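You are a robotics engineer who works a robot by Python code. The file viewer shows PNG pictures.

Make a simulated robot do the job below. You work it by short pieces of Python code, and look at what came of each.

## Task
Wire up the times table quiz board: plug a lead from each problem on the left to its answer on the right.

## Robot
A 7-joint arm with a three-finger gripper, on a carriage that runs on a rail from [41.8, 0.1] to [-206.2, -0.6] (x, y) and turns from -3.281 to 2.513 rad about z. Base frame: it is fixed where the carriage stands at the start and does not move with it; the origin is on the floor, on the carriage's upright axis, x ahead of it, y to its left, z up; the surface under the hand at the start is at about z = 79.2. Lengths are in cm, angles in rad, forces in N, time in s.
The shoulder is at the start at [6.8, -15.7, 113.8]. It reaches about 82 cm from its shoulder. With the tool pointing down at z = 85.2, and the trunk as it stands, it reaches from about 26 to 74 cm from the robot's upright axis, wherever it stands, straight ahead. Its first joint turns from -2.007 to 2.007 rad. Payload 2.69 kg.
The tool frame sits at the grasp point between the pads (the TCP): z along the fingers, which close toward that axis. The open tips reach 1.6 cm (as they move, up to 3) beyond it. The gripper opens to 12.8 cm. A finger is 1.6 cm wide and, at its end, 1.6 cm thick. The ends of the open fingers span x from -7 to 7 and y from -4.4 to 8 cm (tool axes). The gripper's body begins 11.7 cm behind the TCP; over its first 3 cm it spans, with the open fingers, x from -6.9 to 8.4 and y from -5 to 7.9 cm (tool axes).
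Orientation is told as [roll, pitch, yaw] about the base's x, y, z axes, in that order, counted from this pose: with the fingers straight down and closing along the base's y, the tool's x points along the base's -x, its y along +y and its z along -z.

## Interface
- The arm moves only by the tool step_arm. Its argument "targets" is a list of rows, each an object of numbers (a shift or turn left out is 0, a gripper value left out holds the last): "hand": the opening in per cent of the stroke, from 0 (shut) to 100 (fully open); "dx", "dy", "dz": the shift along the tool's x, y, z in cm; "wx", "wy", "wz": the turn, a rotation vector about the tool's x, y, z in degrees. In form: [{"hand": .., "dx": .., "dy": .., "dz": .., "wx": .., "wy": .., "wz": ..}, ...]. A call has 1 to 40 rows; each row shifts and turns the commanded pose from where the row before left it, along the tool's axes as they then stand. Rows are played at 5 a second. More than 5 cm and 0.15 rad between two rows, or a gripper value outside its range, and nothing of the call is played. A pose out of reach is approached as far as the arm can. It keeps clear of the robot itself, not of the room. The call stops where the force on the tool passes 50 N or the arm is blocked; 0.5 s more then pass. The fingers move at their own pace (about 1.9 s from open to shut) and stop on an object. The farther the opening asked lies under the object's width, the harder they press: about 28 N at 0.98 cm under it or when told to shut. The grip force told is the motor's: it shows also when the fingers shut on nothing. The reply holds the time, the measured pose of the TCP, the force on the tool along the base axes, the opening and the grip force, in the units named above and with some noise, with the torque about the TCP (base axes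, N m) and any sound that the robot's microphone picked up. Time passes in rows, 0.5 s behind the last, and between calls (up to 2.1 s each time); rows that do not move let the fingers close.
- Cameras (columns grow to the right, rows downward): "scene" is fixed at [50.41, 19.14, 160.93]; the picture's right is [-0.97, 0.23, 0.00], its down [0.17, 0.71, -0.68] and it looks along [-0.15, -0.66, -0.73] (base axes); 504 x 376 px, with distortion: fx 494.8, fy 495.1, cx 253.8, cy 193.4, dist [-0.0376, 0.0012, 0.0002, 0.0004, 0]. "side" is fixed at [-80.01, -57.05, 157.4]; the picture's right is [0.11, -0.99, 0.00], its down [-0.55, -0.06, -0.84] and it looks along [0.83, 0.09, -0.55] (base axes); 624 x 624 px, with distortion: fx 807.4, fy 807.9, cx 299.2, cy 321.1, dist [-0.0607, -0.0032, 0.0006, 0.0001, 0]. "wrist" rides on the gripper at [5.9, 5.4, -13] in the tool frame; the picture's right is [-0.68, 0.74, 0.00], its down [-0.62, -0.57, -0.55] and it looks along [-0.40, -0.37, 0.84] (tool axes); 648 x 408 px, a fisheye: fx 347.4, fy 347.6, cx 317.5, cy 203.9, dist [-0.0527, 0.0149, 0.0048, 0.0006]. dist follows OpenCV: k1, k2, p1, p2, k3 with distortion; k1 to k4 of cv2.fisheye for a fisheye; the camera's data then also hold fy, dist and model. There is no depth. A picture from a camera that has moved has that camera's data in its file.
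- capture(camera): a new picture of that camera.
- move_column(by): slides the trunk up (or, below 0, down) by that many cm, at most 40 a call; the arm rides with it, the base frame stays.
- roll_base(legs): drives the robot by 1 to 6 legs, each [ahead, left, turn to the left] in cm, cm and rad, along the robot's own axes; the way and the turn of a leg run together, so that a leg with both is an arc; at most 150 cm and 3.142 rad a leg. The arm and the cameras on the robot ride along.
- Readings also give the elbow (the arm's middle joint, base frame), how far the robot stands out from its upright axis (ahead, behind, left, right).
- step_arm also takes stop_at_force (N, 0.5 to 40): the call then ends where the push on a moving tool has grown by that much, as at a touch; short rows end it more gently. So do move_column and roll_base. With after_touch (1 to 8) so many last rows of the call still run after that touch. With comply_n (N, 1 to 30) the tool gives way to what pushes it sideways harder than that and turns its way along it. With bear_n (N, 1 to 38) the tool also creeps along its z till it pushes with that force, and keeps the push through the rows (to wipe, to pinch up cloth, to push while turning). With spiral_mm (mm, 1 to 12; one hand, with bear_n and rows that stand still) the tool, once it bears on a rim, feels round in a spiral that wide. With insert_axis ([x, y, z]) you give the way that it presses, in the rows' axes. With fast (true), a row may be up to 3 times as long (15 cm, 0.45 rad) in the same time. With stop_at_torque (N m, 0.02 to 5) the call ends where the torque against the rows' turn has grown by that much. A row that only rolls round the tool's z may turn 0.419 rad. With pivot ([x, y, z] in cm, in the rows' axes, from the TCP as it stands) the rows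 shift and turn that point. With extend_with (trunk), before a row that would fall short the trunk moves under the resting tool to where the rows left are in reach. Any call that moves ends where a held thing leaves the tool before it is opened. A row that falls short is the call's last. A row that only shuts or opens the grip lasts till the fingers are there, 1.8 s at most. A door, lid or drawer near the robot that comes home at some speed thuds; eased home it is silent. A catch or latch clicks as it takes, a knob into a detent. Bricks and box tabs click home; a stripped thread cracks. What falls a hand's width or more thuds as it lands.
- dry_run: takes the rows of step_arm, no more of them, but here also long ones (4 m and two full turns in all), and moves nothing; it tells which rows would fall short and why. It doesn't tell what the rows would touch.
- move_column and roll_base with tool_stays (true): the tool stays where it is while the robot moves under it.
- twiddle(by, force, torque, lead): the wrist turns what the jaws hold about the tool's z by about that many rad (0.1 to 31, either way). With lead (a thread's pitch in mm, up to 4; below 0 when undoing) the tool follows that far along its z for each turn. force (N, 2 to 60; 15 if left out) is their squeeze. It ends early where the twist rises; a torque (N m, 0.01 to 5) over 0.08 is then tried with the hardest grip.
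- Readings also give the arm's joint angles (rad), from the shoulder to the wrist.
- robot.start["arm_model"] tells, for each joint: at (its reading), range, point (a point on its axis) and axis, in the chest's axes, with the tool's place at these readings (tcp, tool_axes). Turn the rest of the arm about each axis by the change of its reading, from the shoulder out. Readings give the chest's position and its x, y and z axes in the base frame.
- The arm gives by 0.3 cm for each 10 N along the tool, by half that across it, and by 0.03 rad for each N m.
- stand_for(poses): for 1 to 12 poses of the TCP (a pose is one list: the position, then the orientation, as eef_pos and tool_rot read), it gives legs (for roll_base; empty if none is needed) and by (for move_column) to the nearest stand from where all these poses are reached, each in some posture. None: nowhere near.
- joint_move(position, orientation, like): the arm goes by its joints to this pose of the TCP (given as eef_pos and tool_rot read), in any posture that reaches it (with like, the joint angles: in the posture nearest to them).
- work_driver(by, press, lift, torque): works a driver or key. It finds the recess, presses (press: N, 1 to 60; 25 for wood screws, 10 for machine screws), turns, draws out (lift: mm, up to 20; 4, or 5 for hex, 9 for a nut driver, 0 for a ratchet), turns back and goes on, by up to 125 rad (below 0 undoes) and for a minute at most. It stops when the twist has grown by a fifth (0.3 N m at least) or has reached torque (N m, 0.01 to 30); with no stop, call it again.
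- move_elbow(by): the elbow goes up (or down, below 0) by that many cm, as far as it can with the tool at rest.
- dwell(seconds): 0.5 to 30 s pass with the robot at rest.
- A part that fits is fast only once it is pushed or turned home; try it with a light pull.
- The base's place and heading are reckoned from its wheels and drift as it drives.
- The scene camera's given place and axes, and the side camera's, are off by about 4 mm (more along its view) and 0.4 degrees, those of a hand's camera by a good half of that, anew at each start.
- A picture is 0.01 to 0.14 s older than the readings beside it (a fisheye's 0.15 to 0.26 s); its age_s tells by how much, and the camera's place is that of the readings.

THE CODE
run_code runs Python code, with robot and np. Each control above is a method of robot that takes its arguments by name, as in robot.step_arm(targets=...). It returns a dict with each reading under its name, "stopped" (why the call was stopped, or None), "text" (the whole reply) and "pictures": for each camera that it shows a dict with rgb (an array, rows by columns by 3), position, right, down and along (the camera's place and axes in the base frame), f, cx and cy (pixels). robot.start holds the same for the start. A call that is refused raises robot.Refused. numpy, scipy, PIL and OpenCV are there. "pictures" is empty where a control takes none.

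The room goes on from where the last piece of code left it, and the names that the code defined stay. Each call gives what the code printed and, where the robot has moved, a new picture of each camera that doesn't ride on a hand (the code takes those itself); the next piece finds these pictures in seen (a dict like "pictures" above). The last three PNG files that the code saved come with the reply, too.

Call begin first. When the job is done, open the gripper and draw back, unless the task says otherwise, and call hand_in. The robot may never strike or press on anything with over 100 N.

Request:
begin()

```text
The code runs in /workdir/runs/start0.
time: 0.0
eef_pos: [0.96, -46.32, 104.38]
tool_rot: [0.001, -0.003, 0.002]
wrist_force: [-0.7, -0.6, -0.3]
moment: [-0.01, -0.02, 0.03]
gripper_width: 12.8
finger_force: 0.0
joint angles: [1.517, 0.246, 0.234, 1.951, -0.304, 1.122, -2.066]
elbow: [4.82, -25.53, 143.06]
trunk travel left (down, up): [-77.5, 21.5]
robot x, y, heading: [-0.22, 0.18, 0.001]
stands out: [62.8, 227.2, 23.2, 51.8]
chest position: [0.05, -0.11, 115.78]
chest axes: [[1.0, 0.0, 0.0], [0.0, 1.0, 0.0], [0.0, 0.0, 1.0]]
at 0 s; pictures: scene, side
```

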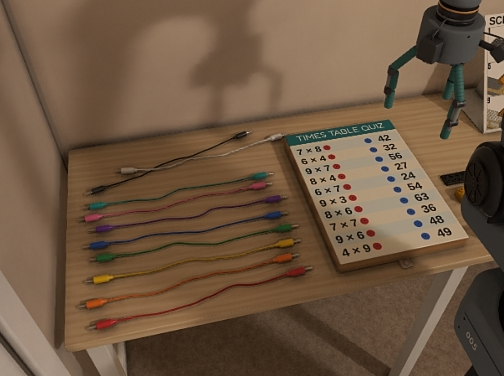

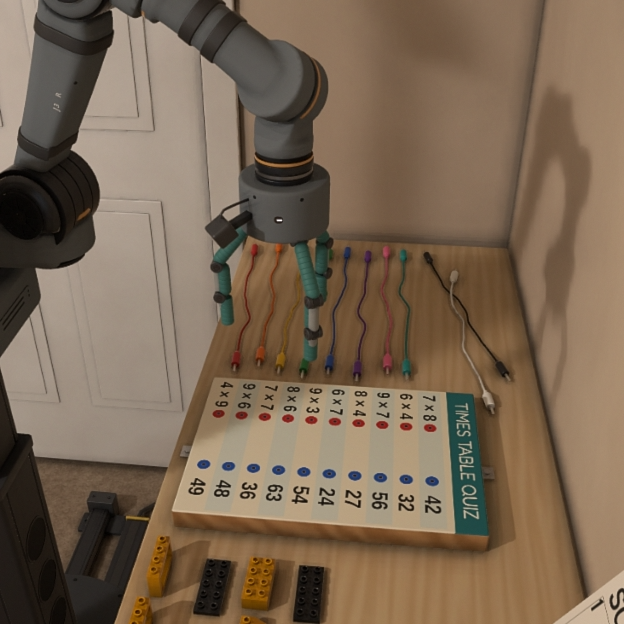

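```python
import numpy as np, cv2, json
from PIL import Image
print({k:(v if k!='pictures' else list(v.keys())) for k,v in robot.start.items()})
r=robot.capture(camera='wrist')
print(r['text'])
p=r['pictures']['wrist']
print({k:v for k,v in p.items() if k!='rgb'})
Image.fromarray(p['rgb']).resize((1296,816),Image.LANCZOS).save('w.png')
s=robot.start['pictures']['scene']
print({k:v for k,v in s.items() if k!='rgb'})
Image.fromarray(s['rgb']).resize((1512,1128),Image.LANCZOS).save('s.png')
s=robot.start['pictures']['side']
print({k:v for k,v in s.items() if k!='rgb'})
Image.fromarray(s['rgb'][200:624,100:624]).resize((1572,1272),Image.LANCZOS).save('d.png')
```

```text
{'stopped': None, 'text': 'time: 0.0\neef_pos: [0.96, -46.32, 104.38]\ntool_rot: [0.001, -0.003, 0.002]\nwrist_force: [-0.7, -0.6, -0.3]\nmoment: [-0.01, -0.02, 0.03]\ngripper_width: 12.8\nfinger_force: 0.0\njoint angles: [1.517, 0.246, 0.234, 1.951, -0.304, 1.122, -2.066]\nelbow: [4.82, -25.53, 143.06]\ntrunk travel left (down, up): [-77.5, 21.5]\nrobot x, y, heading: [-0.22, 0.18, 0.001]\nstands out: [62.8, 227.2, 23.2, 51.8]\nchest position: [0.05, -0.11, 115.78]\nchest axes: [[1.0, 0.0, 0.0], [0.0, 1.0, 0.0], [0.0, 0.0, 1.0]]', 'time': 0.0, 'eef_pos': [0.96, -46.32, 104.38], 'tool_rot': [0.001, -0.003, 0.002], 'wrist_force': [-0.7, -0.6, -0.3], 'moment': [-0.01, -0.02, 0.03], 'gripper_width': 12.8, 'finger_force': 0.0, 'joint angles': [1.517, 0.246, 0.234, 1.951, -0.304, 1.122, -2.066], 'elbow': [4.82, -25.53, 143.06], 'trunk travel left (down, up)': [-77.5, 21.5], 'robot x, y, heading': [-0.22, 0.18, 0.001], 'stands out': [62.8, 227.2, 23.2, 51.8], 'chest position': [0.05, -0.11, 115.78], 'chest axes': [[1.0, 0.0, 0.0], [0.0, 1.0, 0.0], [0.0, 0.0, 1.0]], 'pictures': ['scene', 'wrist', 'side'], 'arm_model':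 {'at': [1.51704, 0.24574, 0.23353, 1.95041, -0.30456, 1.1219, -2.06717], 'range': [[-1.95477, 1.95477], [-2.35619, 2.35619], [-0.31416, 2.70526], [0.03491, 2.56563], [-2.86234, 2.86234], [-2.86234, 2.86234], [-3.00197, 3.00197]], 'point': [[6.0, 0.0, -10.0], [6.84, -15.68, -2.0], [6.84, -15.68, 0.0], [4.92, -25.56, 27.13], [3.37, -33.53, 25.71], [0.9, -46.25, 16.59], [0.9, -46.25, 9.59]], 'axis': [[0.0, 0.0, -1.0], [0.0, 0.0, -1.0], [0.9816, -0.1908, 0.0], [0.9816, -0.1908, 0.0], [-0.156, -0.8028, -0.5755], [0.7614, -0.4125, -0.5002], [0.0, -0.0001, -1.0]], 'slides': [False, False, False, False, False, False, False], 'tcp': [0.9, -46.25, -11.41], 'tool_axes': [[-1.0, 0.0001, 0.0], [0.0001, 1.0, -0.0001], [0.0, -0.0001, -1.0]]}}
taken
{'position': array([ -5.01, -40.84, 117.4 ]), 'right': array([6.775e-01, 7.355e-01, 1.000e-04]), 'down': array([ 0.6145, -0.5661,  0.5494]), 'along': array([ 0.4042, -0.3722, -0.8356]), 'f': 347.4, 'cx': 317.5, 'cy': 203.9, 'fy': 347.6, 'dist': array([-0.0527,  0.0149,  0.0048,  0.0006]), 'model': 'fisheye', 'age_s': 0.155}
{'position': array([ 50.41,  19.14, 160.93]), 'right': array([-0.9741,  0.2262,  0.    ]), 'down': array([ 0.1657,  0.7135, -0.6808]), 'along': array([-0.154 , -0.6631, -0.7325]), 'f': 494.8, 'cx': 253.8, 'cy': 193.4, 'fy': 495.1, 'dist': array([-0.0376,  0.0012,  0.0002,  0.0004,  0.    ]), 'model': 'radial', 'age_s': 0.028}
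{'position': array([-80.01, -57.05, 157.4 ]), 'right': array([ 0.1112, -0.9938,  0.    ]), 'down': array([-0.5462, -0.0611, -0.8354]), 'along': array([ 0.8302,  0.0929, -0.5496]), 'f': 807.4, 'cx': 299.2, 'cy': 321.1, 'fy': 807.9, 'dist': array([-0.0607, -0.0032,  0.0006,  0.0001,  0.    ]), 'model': 'radial', 'age_s': 0.05}
at 0 s; pictures: w.png, s.png, d.png
```

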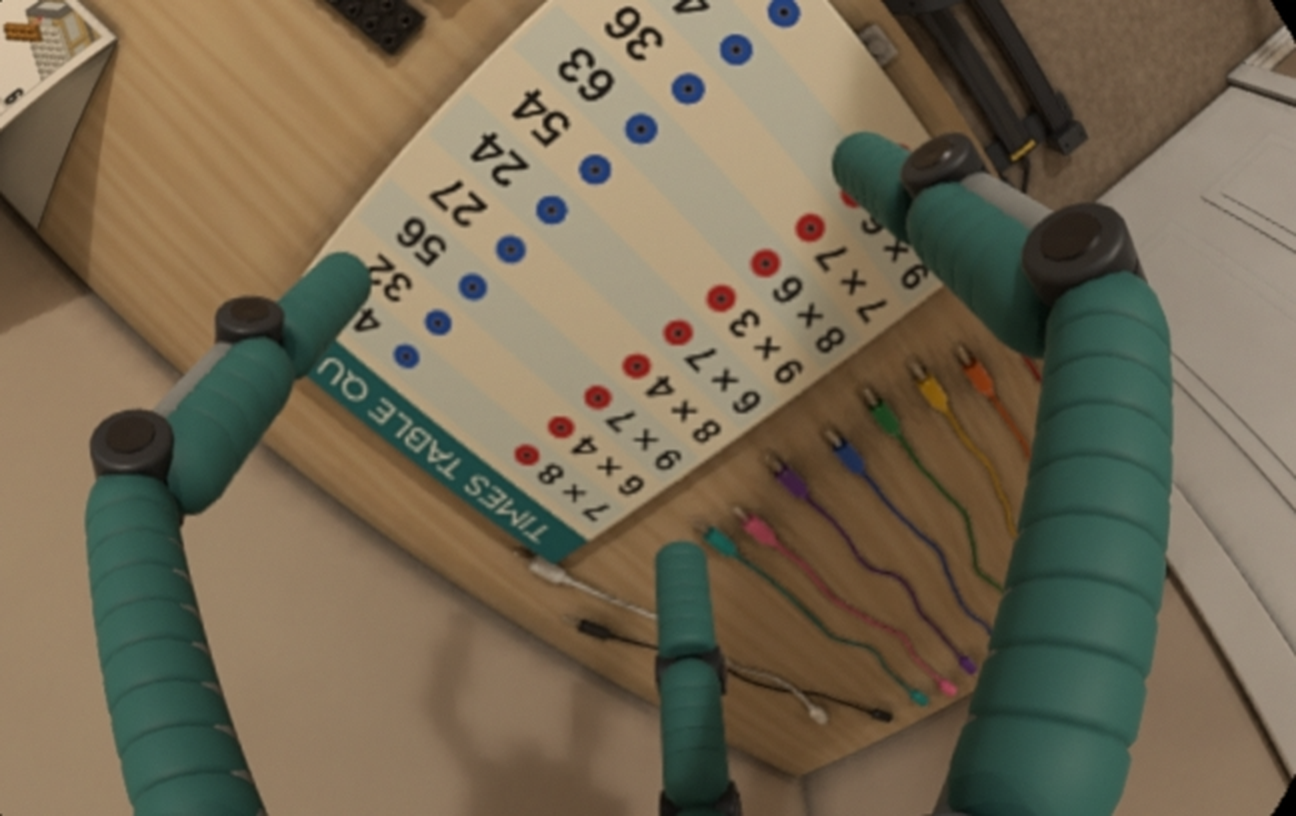

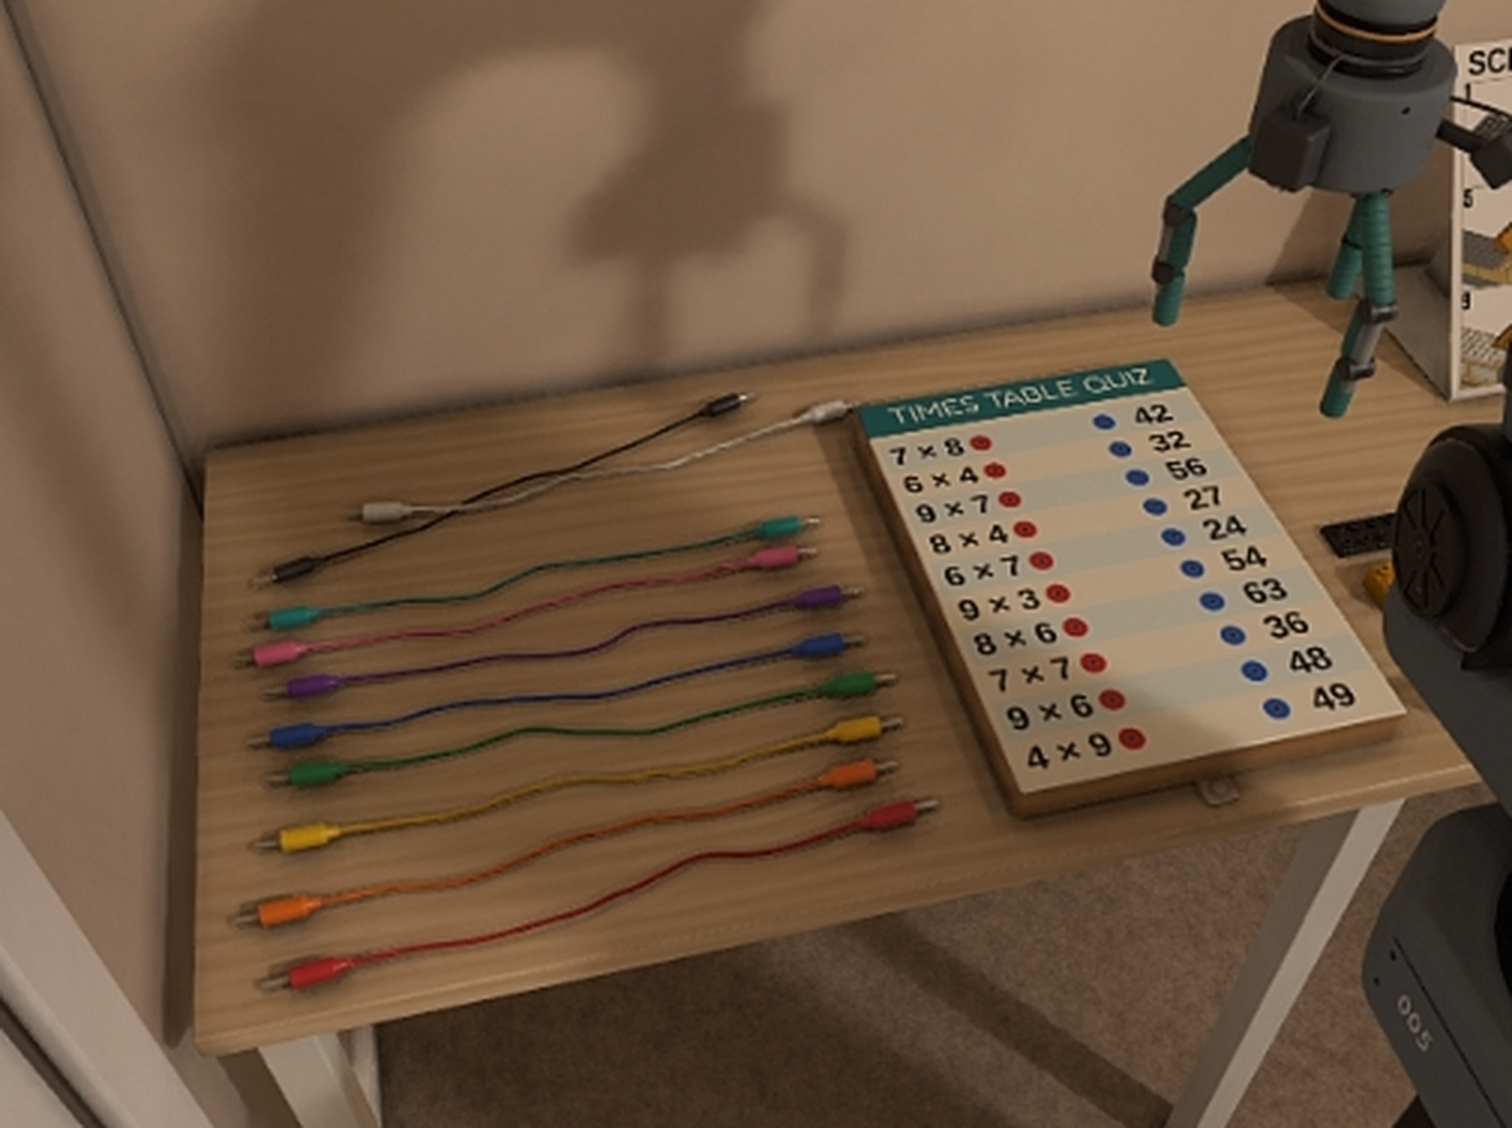

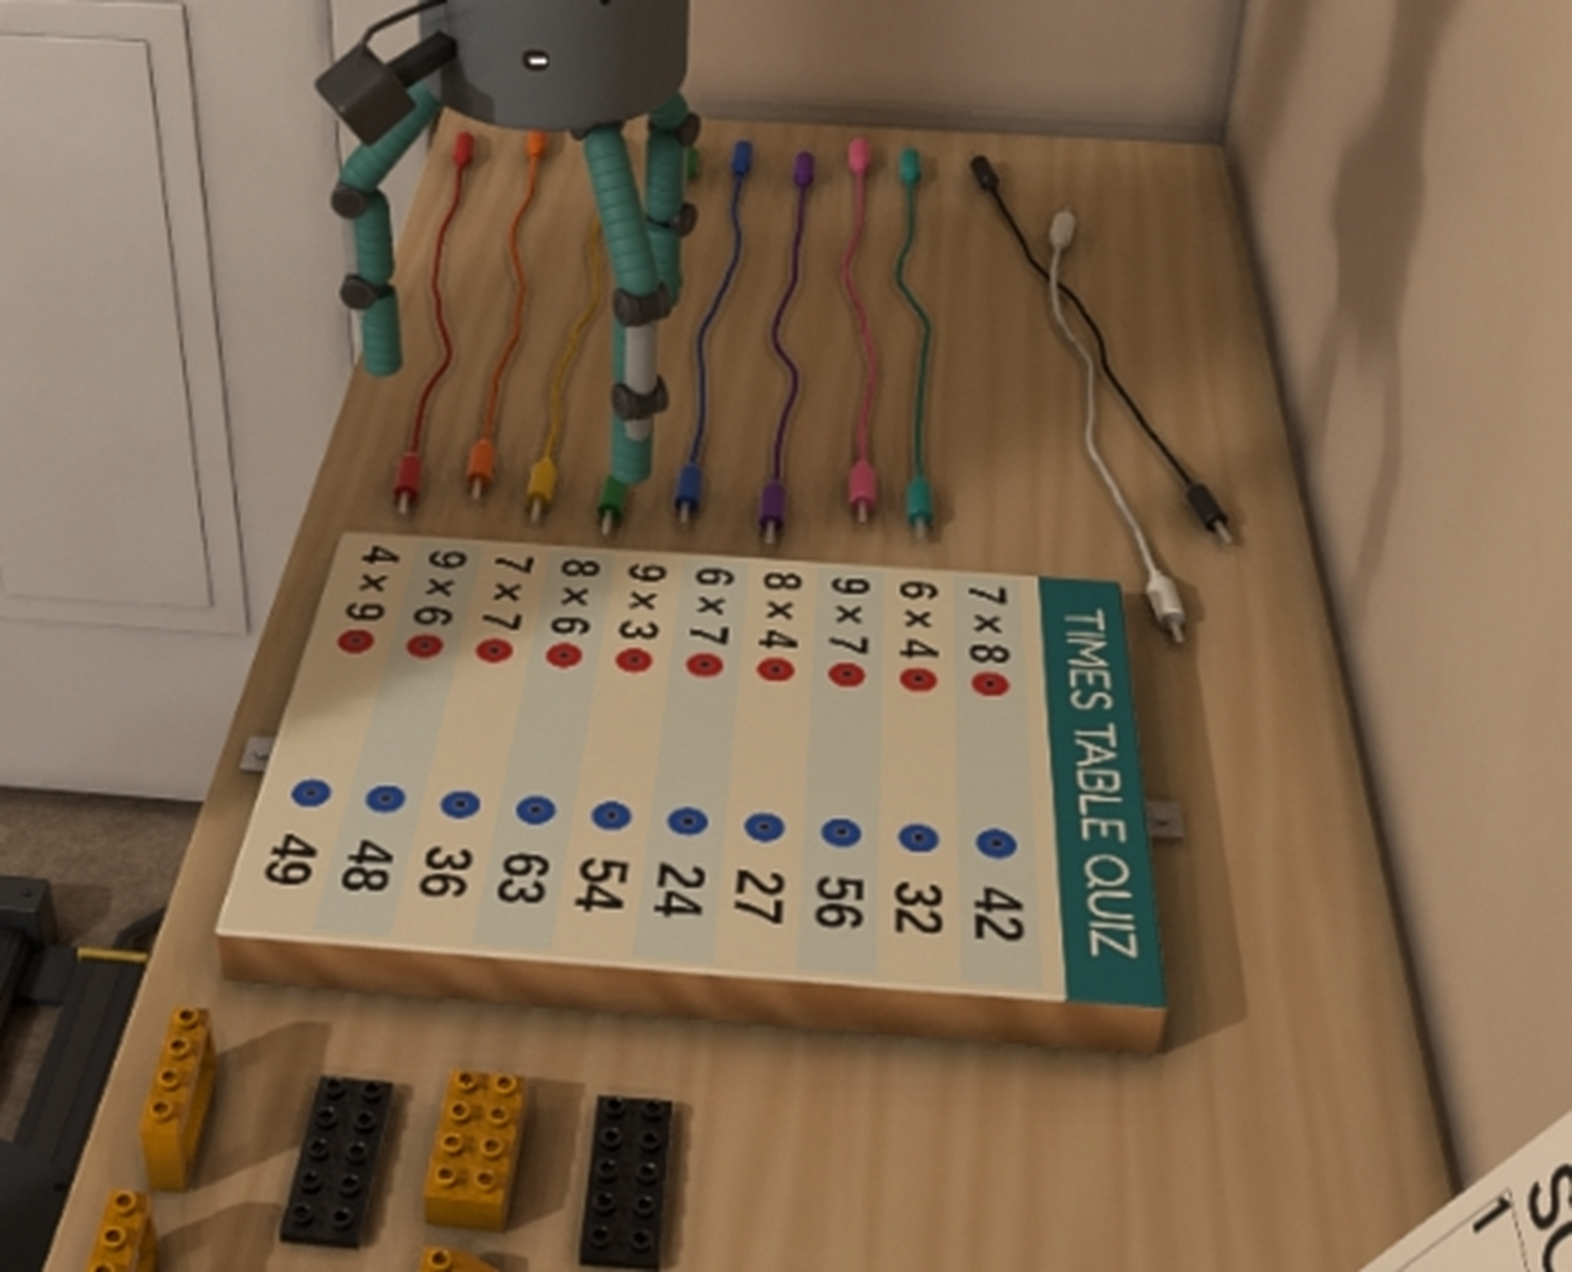

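```python
from scipy.spatial.transform import Rotation as Rot
from scipy.optimize import least_squares
R0=np.diag([-1.,1,-1])
def rpy2R(rpy): return Rot.from_euler('xyz',rpy).as_matrix()@R0
def R2rpy(R): return Rot.from_matrix(R@R0).as_euler('xyz')
def camR(c):
    M=np.array([c['right'],c['down'],c['along']],float)
    U,S,Vt=np.linalg.svd(M); return U@Vt
def Kof(c): return np.array([[c['f'],0,c['cx']],[0,c.get('fy',c['f']),c['cy']],[0,0,1.]])
def proj(c,P):
    P=np.atleast_2d(np.array(P,float)); Q=(P-c['position'])@camR(c).T
    d=c['dist']
    if c['model']=='fisheye':
        r=np.hypot(Q[:,0],Q[:,1])+1e-12; th=np.arctan2(r,Q[:,2])
        td=th*(1+d[0]*th**2+d[1]*th**4+d[2]*th**6+d[3]*th**8)
        return np.c_[c['cx']+c['f']*td*Q[:,0]/r, c['cy']+c['fy']*td*Q[:,1]/r]
    return cv2.projectPoints(Q,np.zeros(3),np.zeros(3),Kof(c),np.array(d,float))[0].reshape(-1,2)
def ray(c,uv):
    uv=np.array(uv,float).reshape(-1,2)
    if c['model']=='fisheye':
        x=(uv[:,0]-c['cx'])/c['f']; y=(uv[:,1]-c['cy'])/c['fy']; td=np.hypot(x,y)+1e-12; th=td.copy(); d=c['dist']
        for i in range(20): th=td/(1+d[0]*th**2+d[1]*th**4+d[2]*th**6+d[3]*th**8)
        v=np.c_[np.sin(th)*x/td,np.sin(th)*y/td,np.cos(th)]
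    else:
        n=cv2.undistortPoints(uv.reshape(-1,1,2),Kof(c),np.array(c['dist'],float)).reshape(-1,2)
        v=np.c_[n,np.ones(len(n))]; v/=np.linalg.norm(v,axis=1)[:,None]
    return v@camR(c)
def onz(c,uv,z):
    v=ray(c,uv); t=(z-c['position'][2])/v[:,2]; return c['position']+v*t[:,None]
def tri(obs):
    A=np.zeros((3,3));b=np.zeros(3)
    for c,uv in obs:
        v=ray(c,uv)[0]; M=np.eye(3)-np.outer(v,v); A+=M; b+=M@c['position']
    P=np.linalg.solve(A,b)
    return P,[float(np.linalg.norm(proj(c,P)[0]-uv)) for c,uv in obs]
np.set_printoptions(precision=2,suppress=True,linewidth=160)
S0=robot.start['pictures']['scene']; D0=robot.start['pictures']['side']; W0=p
def up(uv,k,off=(0,0)): return (np.array(uv,float)+0.5)/k-0.5+np.array(off)
sR=[(980,443),(994,471),(1009,500),(1025,530),(1041,561),(1057,594),(1075,628),(1093,663),(1112,700),(1132,739)]
sB=[(1103,422),(1120,449),(1137,478),(1154,507),(1173,537),(1192,568),(1211,601),(1232,635),(1254,671),(1276,708)]
dR=[(990,684),(918,680),(846,675),(775,670),(704,665),(634,660),(563,655),(494,651),(425,646),(355,641)]
dB=[(996,843),(918,838),(841,832),(764,827),(687,821),(611,815),(535,810),(460,804),(385,799),(311,793)]
for a,b in zip(sR+sB,dR+dB):
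    print(tri([(S0,up(a,3)),(D0,up(b,3,(100,200)))]))
print('plugs')
for a,b in [((890,815),(406,475)),((850,774),(481,462)),((857,730),(541,480)),((820,646),(688,487)),((820,598),(772,502)),((775,557),(862,484)),((782,528),(919,500)),((318,972),(463,148)),((296,735),(742,158)),((292,617),(910,165)),((828,412),(1166,603))]:
    print(tri([(S0,up(a,3)),(D0,up(b,3,(100,200)))]))
print('table corners', onz(S0,up([(208,450),(197,1050),(1290,283)],3),79.2))
print('board corners', onz(S0,up([(858,408),(1167,360),(1405,712),(1023,793)],3),82))
```

```text
(array([ 12.16, -66.1 ,  79.01]), [0.05484546646610484, 0.0921483834744229])
(array([ 12.14, -62.61,  78.99]), [0.1885961379353728, 0.3100152207229914])
(array([ 12.11, -59.08,  79.03]), [0.2562767433323659, 0.41180134537983193])
(array([ 12.04, -55.57,  79.07]), [0.25005250093596726, 0.39261863135690145])
(array([ 12.01, -52.07,  79.11]), [0.36318358470781315, 0.5566897763918125])
(array([ 12.03, -48.59,  79.09]), [0.3931217087659194, 0.587643353098596])
(array([ 11.96, -45.06,  79.15]), [0.4677651105582763, 0.6814260223207417])
(array([ 11.91, -41.62,  79.14]), [0.5847200377808641, 0.8300187962026561])
(array([ 11.87, -38.14,  79.16]), [0.5942870998985812, 0.8208331484129742])
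(array([ 11.83, -34.6 ,  79.19]), [0.6925532942236929, 0.9294997785142373])
(array([  1.22, -66.21,  79.  ]), [0.3540378142687692, 0.6523653879909077])
(array([  1.15, -62.68,  79.03]), [0.41746735036424804, 0.7525809295813906])
(array([  1.14, -59.16,  79.01]), [0.31149843152340273, 0.548616517792189])
(array([  1.13, -55.68,  79.01]), [0.5051371951225178, 0.8688353215737479])
(array([  1.07, -52.16,  79.08]), [0.5654103638867315, 0.949037436555217])
(array([  1.03, -48.68,  79.13]), [0.6838563966274454, 1.119240243186964])
(array([  1.03, -45.2 ,  79.1 ]), [0.8899008328555593, 1.4186785805721829])
(array([  0.98, -41.72,  79.15]), [0.9156394914558011, 1.4208735085581352])
(array([  0.91, -38.22,  79.15]), [0.9554531447457795, 1.4419667082431173])
(array([  0.89, -34.75,  79.17]), [1.0665591850097933, 1.563725060670586])
plugs
(array([ 29.19, -33.94,  76.88]), [0.4574020255105686, 0.5395399495645732])
(array([ 30.93, -37.91,  76.82]), [0.14812546971241283, 0.17804624294058055])
(array([ 29.47, -41.5 ,  76.85]), [0.1525704339462195, 0.19042660797416727])
(array([ 30.01, -49.79,  76.66]), [0.08650414794744941, 0.11423780232685816])
(array([ 28.85, -54.5 ,  76.77]), [0.541211439856268, 0.74413735586214])
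(array([ 31.18, -59.48,  76.74]), [0.3547234218352946, 0.4953980931279297])
(array([ 29.91, -62.61,  76.74]), [0.7396240174625974, 1.0635701475090926])
(array([ 67.35, -30.89,  77.06]), [0.9753762475475323, 0.870475799305549])
(array([ 68.4 , -50.29,  76.81]), [1.1263176852341952, 1.152083700167363])
(array([ 68.53, -61.87,  76.84]), [1.3836360030483195, 1.5238732815022171])
(array([ 22.58, -75.75,  76.47]), [0.45316874141668634, 0.7447754909337329])
table corners [[ 74.41 -79.57  79.2 ]
 [ 73.95 -25.87  79.2 ]
 [-23.19 -80.65  79.2 ]]
board corners [[ 21.87 -69.31  82.  ]
 [ -5.3  -69.45  82.  ]
 [ -5.73 -30.76  82.  ]
 [ 21.72 -30.46  82.  ]]
at 0 s; pictures: none, as the robot has not moved
```

```python
LOG=[]
st={}
def upd(r):
    global st
    if 'eef_pos' in r:
        st=r; st['p']=np.array(r['eef_pos'],float); st['R']=rpy2R(r['tool_rot'])
    return r
def brief(r=None):
    r=r or st
    extra=[l for l in r['text'].split('\n') if not l.startswith(('time','eef_pos','tool_rot','wrist_force','moment','gripper_width','finger_force','joint angles','elbow:','trunk travel','robot x','stands out','chest'))]
    print('t',r['time'],'p',r['eef_pos'],'rot',r['tool_rot'],'F',r['wrist_force'],'M',r['moment'],'w',r['gripper_width'],'ff',r['finger_force'],'stop',r['stopped'],extra)
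def cap(c): return robot.capture(camera=c)['pictures'][c]
def crop(c,box,k):
    im=Image.fromarray(c['rgb']).crop(box); return np.array(im.resize((int(im.width*k),int(im.height*k)),Image.LANCZOS))
def save(a,n): Image.fromarray(a).save(n)
ims=[];ims2=[];ims3=[];FC=[]
for h in [50,25,12,0]:
    r=upd(robot.step_arm(targets=[{'hand':h}]*3)); brief(); print(list(r['pictures'].keys()))
    a,b,c=cap('scene'),cap('side'),cap('wrist'); FC.append((h,dict(st),a,b,c))
    ims.append(crop(a,(374,30,504,170),3)); ims2.append(crop(b,(200,200,350,400),2.6)); ims3.append(c['rgb'])
save(np.hstack(ims),'s.png'); save(np.hstack(ims2),'d.png'); save(np.vstack([np.hstack(ims3[:2]),np.hstack(ims3[2:])]),'w.png')
```

```text
t 1.6 p [0.95, -46.34, 104.39] rot [0.001, -0.003, 0.0] F [0.1, 0.6, -0.3] M [-0.02, 0.0, -0.01] w 6.34 ff 0.0 stop None ['mean force: [0.03, -0.11, 0.04]', "joints allow a turn about the tool's z of: [5.411, -1.047]"]
[]
t 2.8 p [0.94, -46.34, 104.39] rot [0.001, -0.003, 0.0] F [1.1, -0.7, 0.0] M [0.03, 0.0, -0.02] w 3.16 ff 0.1 stop None ['mean force: [0.34, -0.03, 0.1]', "joints allow a turn about the tool's z of: [5.411, -1.047]"]
[]
t 4.0 p [0.94, -46.34, 104.39] rot [0.001, -0.003, 0.0] F [0.9, -0.8, 0.4] M [0.0, 0.0, 0.01] w 1.51 ff 0.1 stop None ['mean force: [0.0, 0.03, -0.2]', "joints allow a turn about the tool's z of: [5.411, -1.047]"]
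[]
t 5.0 p [0.95, -46.34, 104.39] rot [0.001, -0.003, 0.0] F [0.2, 0.2, 0.1] M [-0.01, 0.02, -0.02] w 0.23 ff 27.8 stop None ['mean force: [0.03, 0.25, 0.07]', "joints allow a turn about the tool's z of: [5.411, -1.047]"]
[]
at 5 s; pictures: scene, side, s.png, d.png, w.png
```

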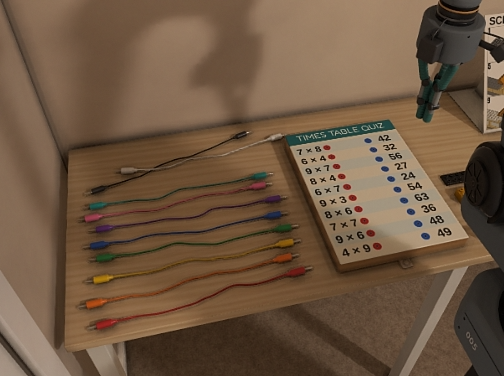

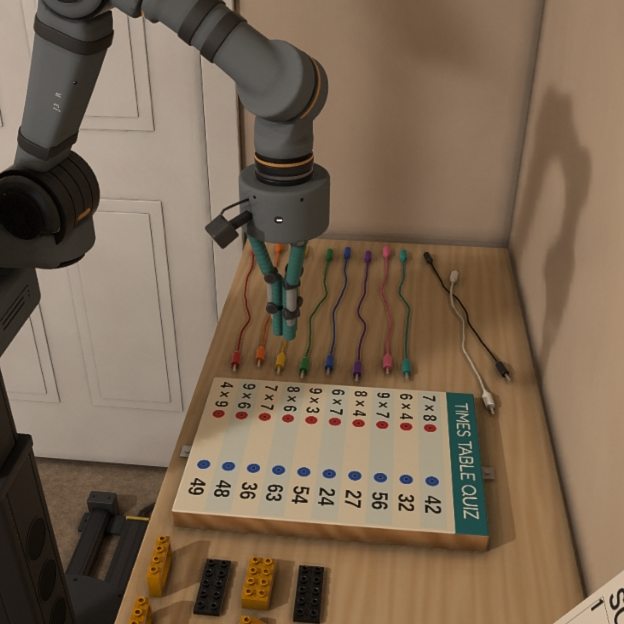

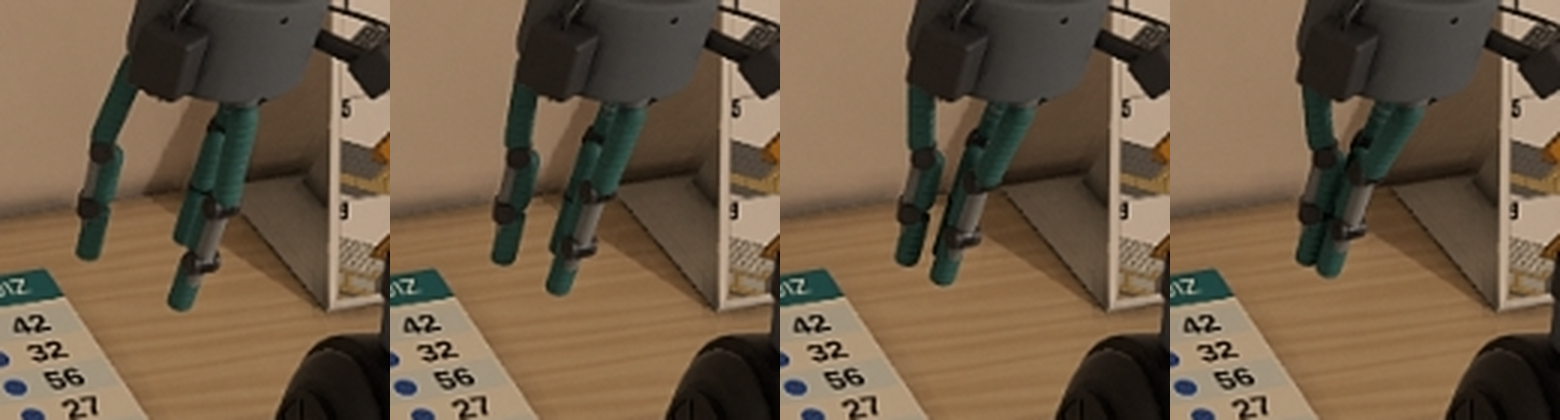

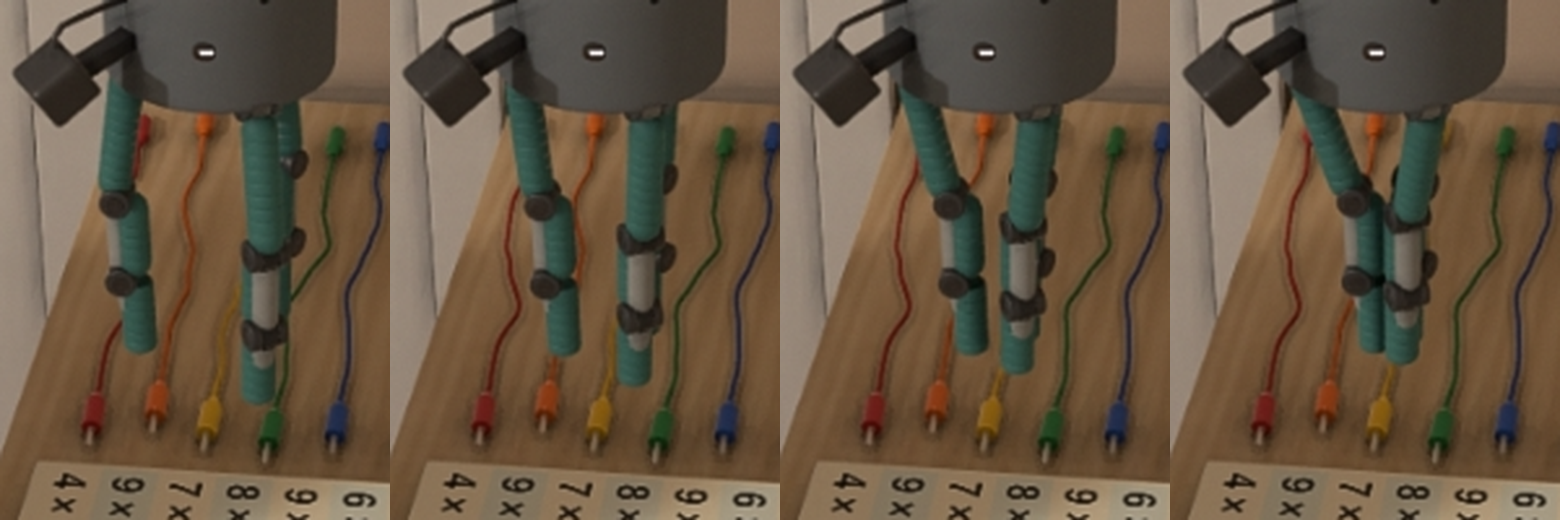

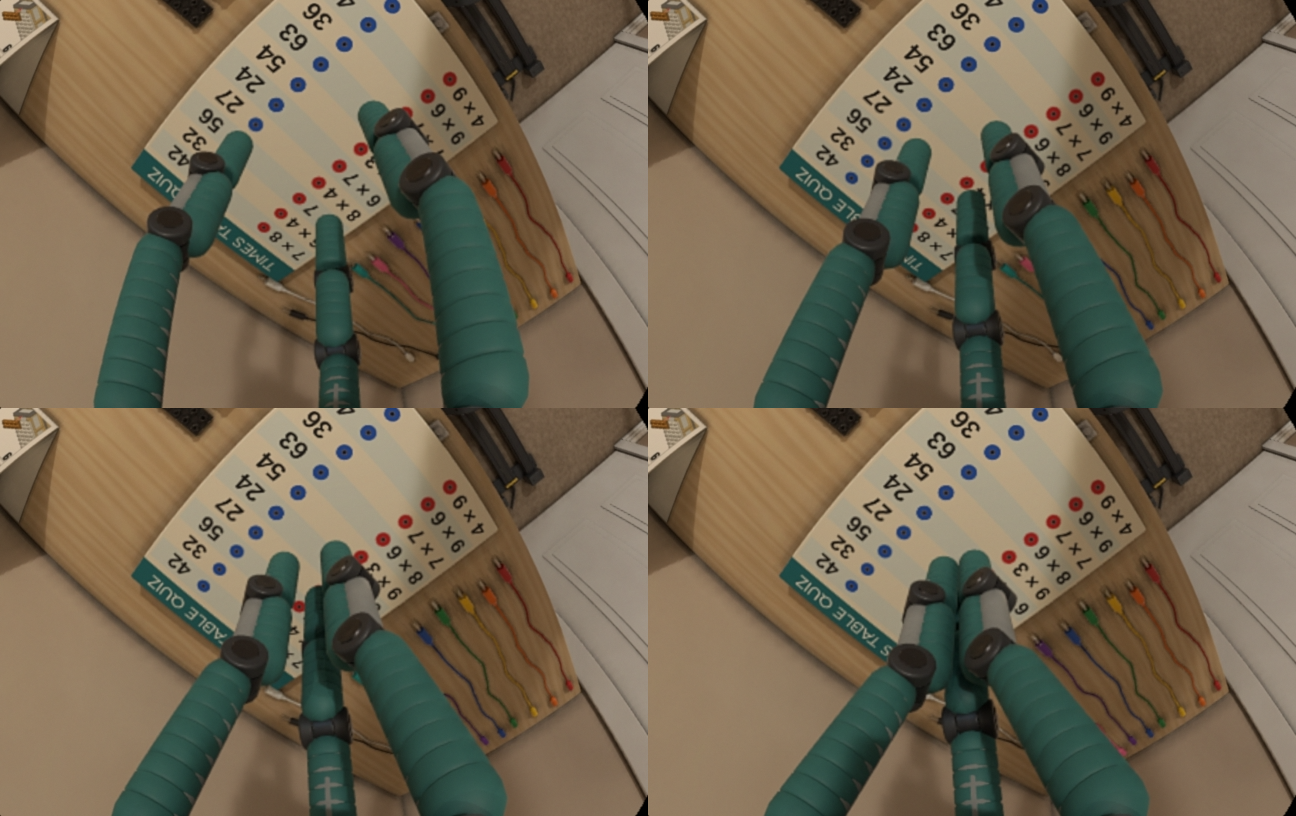

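```python
def mkrows(p0,Ra,wps,step=3.0,astep=0.12,hand=None):
    rows=[];p=np.array(p0,float);R=Ra.copy()
    for (p1,R1) in wps:
        p1=np.array(p1,float); rv=Rot.from_matrix(R.T@R1).as_rotvec()
        n=max(1,int(np.ceil(max(np.linalg.norm(p1-p)/step,np.linalg.norm(rv)/astep)-1e-9)))
        dp=(p1-p)/n; dR=Rot.from_rotvec(rv/n).as_matrix(); w=np.degrees(rv/n)
        for i in range(n):
            d=R.T@dp
            row=dict(dx=float(d[0]),dy=float(d[1]),dz=float(d[2]),wx=float(w[0]),wy=float(w[1]),wz=float(w[2]))
            if hand is not None: row['hand']=float(hand)
            rows.append(row); R=R@dR; p=p+dp
    return rows
def path(wps,step=3.0,astep=0.12,hand=None,quiet=False,**kw):
    rows=mkrows(st['p'],st['R'],wps,step,astep,hand)
    for i in range(0,len(rows),40):
        r=upd(robot.step_arm(targets=rows[i:i+40],**kw))
        if r['stopped']: break
    e=np.linalg.norm(st['p']-wps[-1][0]); ea=np.linalg.norm(Rot.from_matrix(st['R'].T@wps[-1][1]).as_rotvec())
    if not quiet or r['stopped'] or e>0.4 or ea>0.03:
        brief(); print('   err %.2f cm %.3f rad'%(e,ea), 'q',st['joint angles'])
    return r
def goto(p,R=None,**kw):
    return path([(np.array(p,float),st['R'] if R is None else R)],**kw)
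def hand(h,n=2):
    return upd(robot.step_arm(targets=[{'hand':float(h)}]*n))
def wcap():
    c=cap('wrist'); c['tp']=st['p'].copy(); c['tR']=st['R'].copy(); return c
hand(100)
CAL=[]
for pos,rpy in [((3,-48,97),(0,0,0)),((4,-46,90),(0,0,0)),((6,-50,92),(0,0,0.8)),((6,-50,92),(0,0.0,1.57)),((8,-52,92),(0,-0.45,1.57)),((8,-44,94),(0.4,0,1.57))]:
    goto(pos,rpy2R(rpy)); upd(robot.dwell(seconds=0.6)); CAL.append(wcap())
save(np.vstack([np.hstack([CAL[i]['rgb'],CAL[i+1]['rgb']]) for i in (0,2,4)]),'w.png')
```

```text
t 8.0 p [2.92, -47.82, 97.06] rot [0.002, -0.001, 0.002] F [-0.3, 0.2, 0.0] M [0.0, -0.01, 0.0] w 12.78 ff 0.2 stop None ["joints allow a turn about the tool's z of: [5.236, -1.222]"]
   err 0.21 cm 0.003 rad q [1.454, 0.267, 0.421, 2.023, -0.215, 0.813, -1.932]
t 9.7 p [4.1, -46.18, 90.02] rot [0.004, 0.005, -0.002] F [0.2, -0.3, 0.3] M [-0.01, -0.01, 0.0] w 12.78 ff 0.1 stop None ["joints allow a turn about the tool's z of: [5.061, -1.396]"]
   err 0.21 cm 0.007 rad q [1.4, 0.314, 0.578, 2.154, -0.141, 0.478, -1.813]
t 12.1 p [6.04, -50.04, 91.93] rot [0.003, -0.002, 0.8] F [-0.8, -0.5, 0.8] M [-0.01, 0.0, 0.02] w 12.78 ff 0.1 stop None ["joints allow a turn about the tool's z of: [5.934, -0.524]"]
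   err 0.09 cm 0.004 rad q [1.503, 0.101, 0.59, 1.984, -0.171, 0.661, -2.571]
t 14.4 p [5.97, -49.84, 92.0] rot [-0.004, 0.003, 1.39] F [-1.3, 0.0, 0.3] M [0.0, -0.01, -0.01] w 12.78 ff 0.1 stop None ["out of reach, approached as far as the arm can: row 6 (row 6: the arm would meet the robot's body; short by 0.0 cm and 0.07 rad)", "joints allow a turn about the tool's z of: [6.283, 0.0]"]
   err 0.16 cm 0.180 rad q [1.834, -0.377, 0.6, 1.96, -0.169, 0.672, -3.023]
t 15.3 p [6.01, -49.87, 91.99] rot [-0.002, 0.003, 1.388] F [0.4, 0.7, 0.5] M [-0.03, 0.0, 0.02] w 12.78 ff 0.1 stop None ["out of reach, approached as far as the arm can: row 1 (row 1: the arm would meet the robot's body; short by 0.6 cm and 0.105 rad)", "joints allow a turn about the tool's z of: [6.283, 0.0]"]
   err 2.91 cm 0.488 rad q [1.834, -0.377, 0.6, 1.958, -0.169, 0.672, -3.023]
t 17.3 p [7.77, -44.05, 93.9] rot [0.399, 0.006, 1.571] F [0.0, -0.3, 0.5] M [-0.03, -0.02, 0.01] w 12.78 ff 0.0 stop None ["joints allow a turn about the tool's z of: [5.411, -0.524]"]
   err 0.26 cm 0.006 rad q [1.597, -0.464, 0.527, 2.143, -0.787, 0.846, -2.45]
at 18 s; pictures: scene, side, w.png
```

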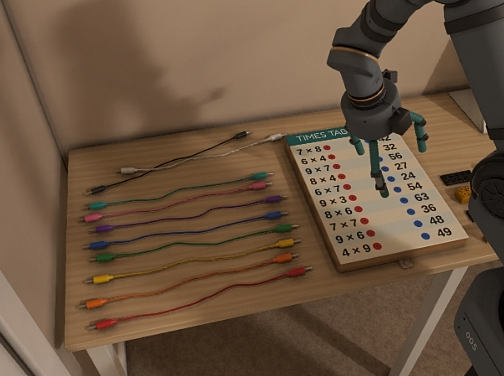

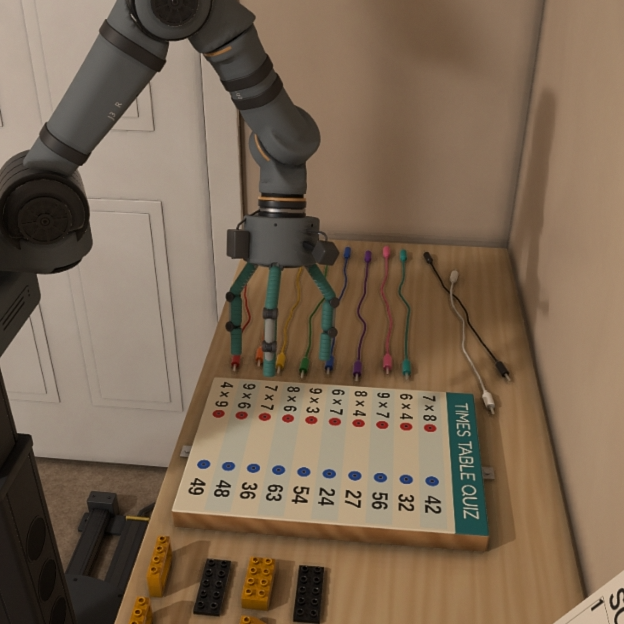

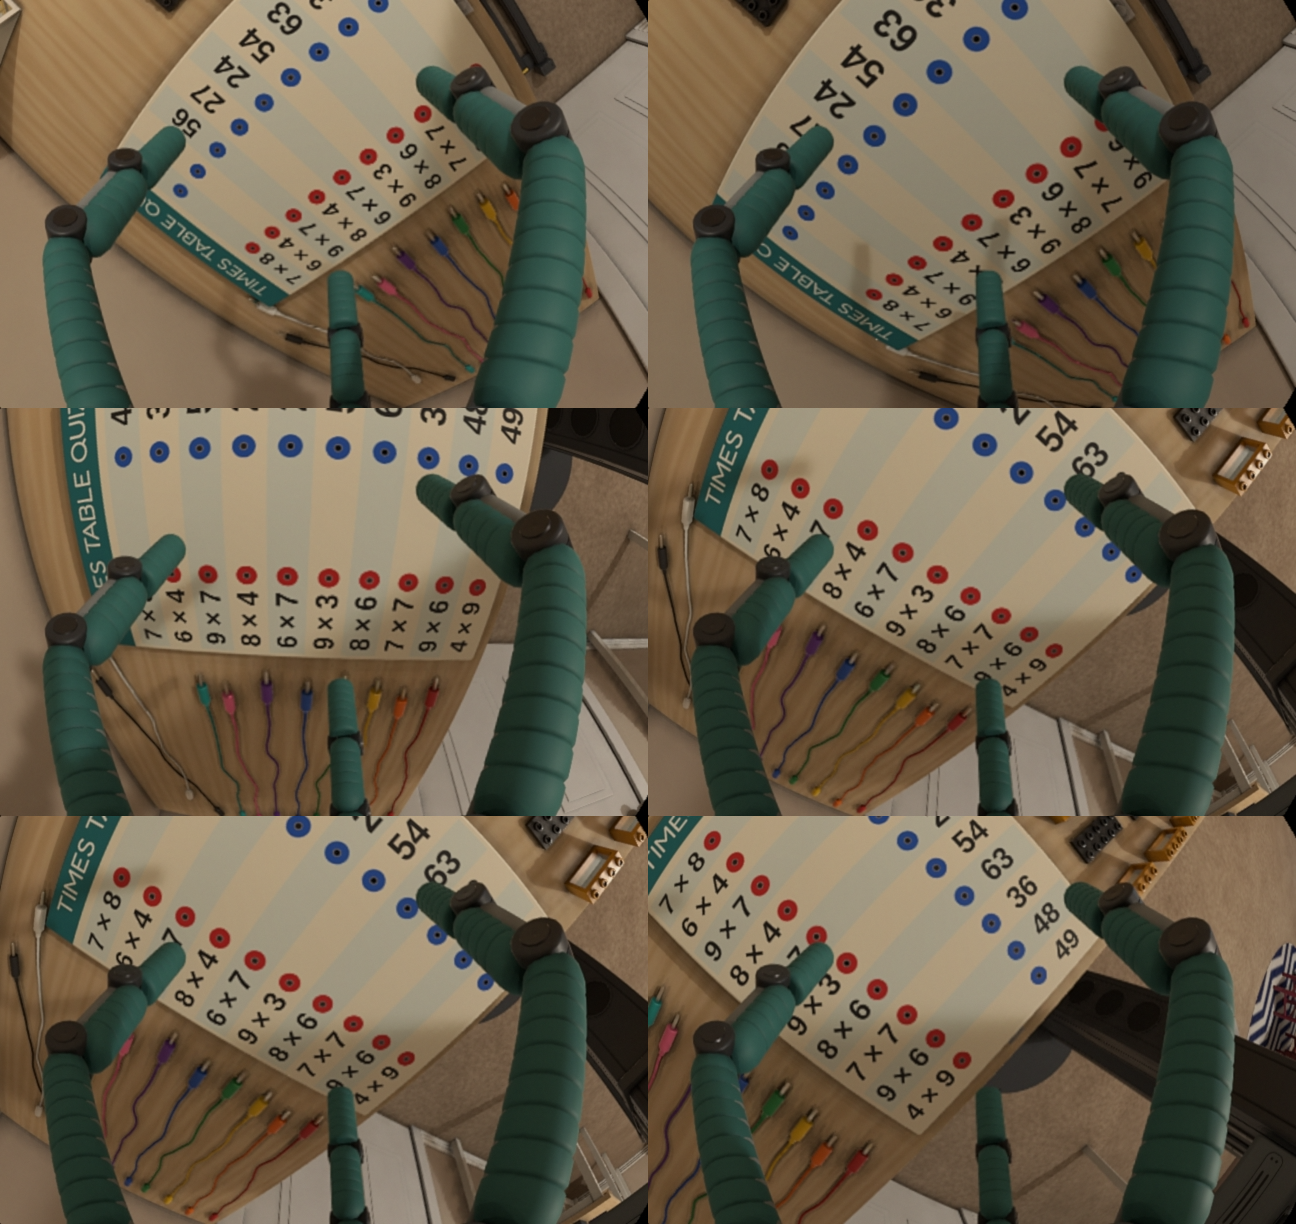

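```python
for pos,rpy in [((6,-50,94),(0,0,0.3)),((6,-50,92),(0,0,-0.8)),((6,-52,91),(0,0,-1.57)),((6,-52,91),(0,0,-2.4)),((6,-52,91),(0,0,-3.14)),((8,-52,91),(0,0,-4.0)),((10,-52,90),(-0.4,0,-4.5))]:
    goto(pos,rpy2R(rpy)); upd(robot.dwell(seconds=0.6)); print('    ',st['p'],st['tool_rot']); CAL.append(wcap())
def rings(c,pred,kind):
    # refine ring centres by rectified patch on the board plane
    out=[]
    for P in pred:
        g=np.arange(-1.6,1.6001,0.04); X,Y=np.meshgrid(g,g)
        uv=proj(c,np.c_[P[0]+X.ravel(),P[1]+Y.ravel(),np.full(X.size,P[2])]).astype(np.float32)
        h,w=c['rgb'].shape[:2]
        if uv.min()<1 or uv[:,0].max()>w-2 or uv[:,1].max()>h-2: out.append(None); continue
        im=cv2.remap(c['rgb'],uv[:,0].reshape(X.shape),uv[:,1].reshape(X.shape),cv2.INTER_LINEAR).astype(float)
        r_,g_,b_=im[...,0],im[...,1],im[...,2]
        m=((r_-g_)/(r_+g_+1)>0.33) if kind=='r' else ((b_-r_)/(r_+b_+1)>0.08)&(b_>g_*1.1)
        cs,_=cv2.findContours(m.astype(np.uint8),cv2.RETR_EXTERNAL,cv2.CHAIN_APPROX_NONE)
        if not cs: out.append(None); continue
        k=max(cs,key=cv2.contourArea); A=cv2.contourArea(k)*0.0016
        (cx,cy),rad=cv2.minEnclosingCircle(k)
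        if A<1.9 or A/(np.pi*(rad*.04)**2)<0.8: out.append(None); continue
        M=cv2.moments(k); q=np.array([P[0]-1.6+M['m10']/M['m00']*.04,P[1]-1.6+M['m01']/M['m00']*.04,P[2]])
        out.append((proj(c,q)[0],q,np.sqrt(A/np.pi)))
    return out
G0=np.array([[12.0,-66.1+3.5*i,79.1] for i in range(10)]+[[1.05,-66.2+3.5*i,79.1] for i in range(10)])
OBS=[]
for ci,c in enumerate(CAL):
    o=rings(c,G0[:10],'r')+rings(c,G0[10:],'b')
    ok=[(i,x) for i,x in enumerate(o) if x is not None]
    print(ci,len(ok),np.mean([x[1]-G0[i] for i,x in ok],0),np.mean([x[2] for i,x in ok]))
    OBS+=[(ci,i,x[0]) for i,x in ok]
```

```text
t 20.8 p [5.99, -50.04, 93.89] rot [0.004, -0.002, 0.301] F [0.4, -0.4, -0.7] M [0.02, -0.02, -0.04] w 12.78 ff 0.0 stop None ["joints allow a turn about the tool's z of: [5.411, -1.047]"]
   err 0.12 cm 0.005 rad q [1.707, -0.192, 0.546, 1.953, -0.19, 0.75, -2.012]
     [  6.01 -50.01  93.88] [0.003, -0.005, 0.304]
t 23.7 p [5.93, -49.95, 92.09] rot [0.003, 0.001, -0.803] F [0.0, -0.1, -0.1] M [0.01, 0.0, 0.0] w 12.78 ff 0.1 stop None ["joints allow a turn about the tool's z of: [4.189, -2.094]"]
   err 0.12 cm 0.004 rad q [1.543, 0.044, 0.588, 1.983, -0.168, 0.667, -0.958]
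     [  5.94 -49.95  92.11] [0.002, 0.001, -0.8]
t 26.1 p [5.99, -52.1, 90.71] rot [-0.006, 0.003, -1.572] F [-0.4, 0.0, 0.4] M [0.02, 0.03, -0.01] w 12.78 ff 0.0 stop None ["joints allow a turn about the tool's z of: [3.491, -2.793]"]
   err 0.31 cm 0.007 rad q [1.422, 0.208, 0.672, 1.873, -0.188, 0.695, -0.229]
     [  6.02 -52.07  90.66] [-0.004, -0.001, -1.569]
t 28.4 p [6.21, -52.06, 91.34] rot [0.0, -0.003, -2.407] F [0.5, 0.2, 0.4] M [-0.01, 0.02, 0.01] w 12.78 ff 0.2 stop None ["joints allow a turn about the tool's z of: [2.618, -3.665]"]
   err 0.40 cm 0.008 rad q [1.293, 0.389, 0.668, 1.848, -0.187, 0.721, 0.539]
     [  6.21 -52.06  91.32] [0.003, -0.003, -2.403]
t 31.1 p [5.89, -51.77, 90.8] rot [-0.004, 0.001, -3.136] F [-0.5, 0.0, -0.8] M [-0.02, 0.0, 0.01] w 12.78 ff 0.1 stop None ["joints allow a turn about the tool's z of: [1.92, -4.363]"]
   err 0.32 cm 0.006 rad q [1.189, 0.541, 0.7, 1.803, -0.195, 0.745, 1.216]
     [  5.89 -51.75  90.79] [-0.004, 0.001, -3.136]
t 33.8 p [7.91, -52.13, 91.26] rot [-0.003, -0.001, 2.279] F [0.0, 0.0, -0.5] M [0.01, -0.01, 0.01] w 12.78 ff 0.1 stop None ["joints allow a turn about the tool's z of: [1.047, -5.411]"]
   err 0.30 cm 0.005 rad q [1.035, 0.691, 0.724, 1.731, -0.209, 0.799, 2.068]
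     [  7.93 -52.12  91.25] [0.0, -0.002, 2.282]
t 36.0 p [10.14, -52.11, 89.78] rot [-0.403, 0.001, 1.781] F [0.1, 0.0, -0.7] M [-0.02, -0.02, 0.01] w 12.78 ff 0.2 stop None ["joints allow a turn about the tool's z of: [0.873, -5.061]"]
   err 0.28 cm 0.004 rad q [1.19, 0.686, 0.874, 1.588, 0.145, 1.093, 2.019]
     [ 10.16 -52.09  89.79] [-0.403, 0.003, 1.783]
0 16 [-0.89 -0.08  0.  ] 0.8204153755430723
1 16 [-0.77 -0.08  0.  ] 0.8481480713873798
2 18 [-0.62 -0.25  0.  ] 0.8585670837748776
3 16 [-0.22 -0.1   0.  ] 0.8470045192253688
4 16 [-0.24 -0.09  0.  ] 0.8462574898566472
5 15 [-0.57  0.    0.  ] 0.8453145686966218
6 14 [-0.75 -0.07  0.  ] 0.8474092495847401
7 14 [-0.82  0.1   0.  ] 0.8452028667839089
8 14 [-0.79  0.24  0.  ] 0.8502390499404819
9 18 [-0.63  0.34  0.  ] 0.84947599254249
10 11 [-0.56  0.37  0.  ] 0.8537323930462897
11 15 [-0.39 -0.05  0.  ] 0.8423148467349015
12 9 [-0.18 -0.12  0.  ] 0.8364908101589434
at 37 s; pictures: scene, side
```

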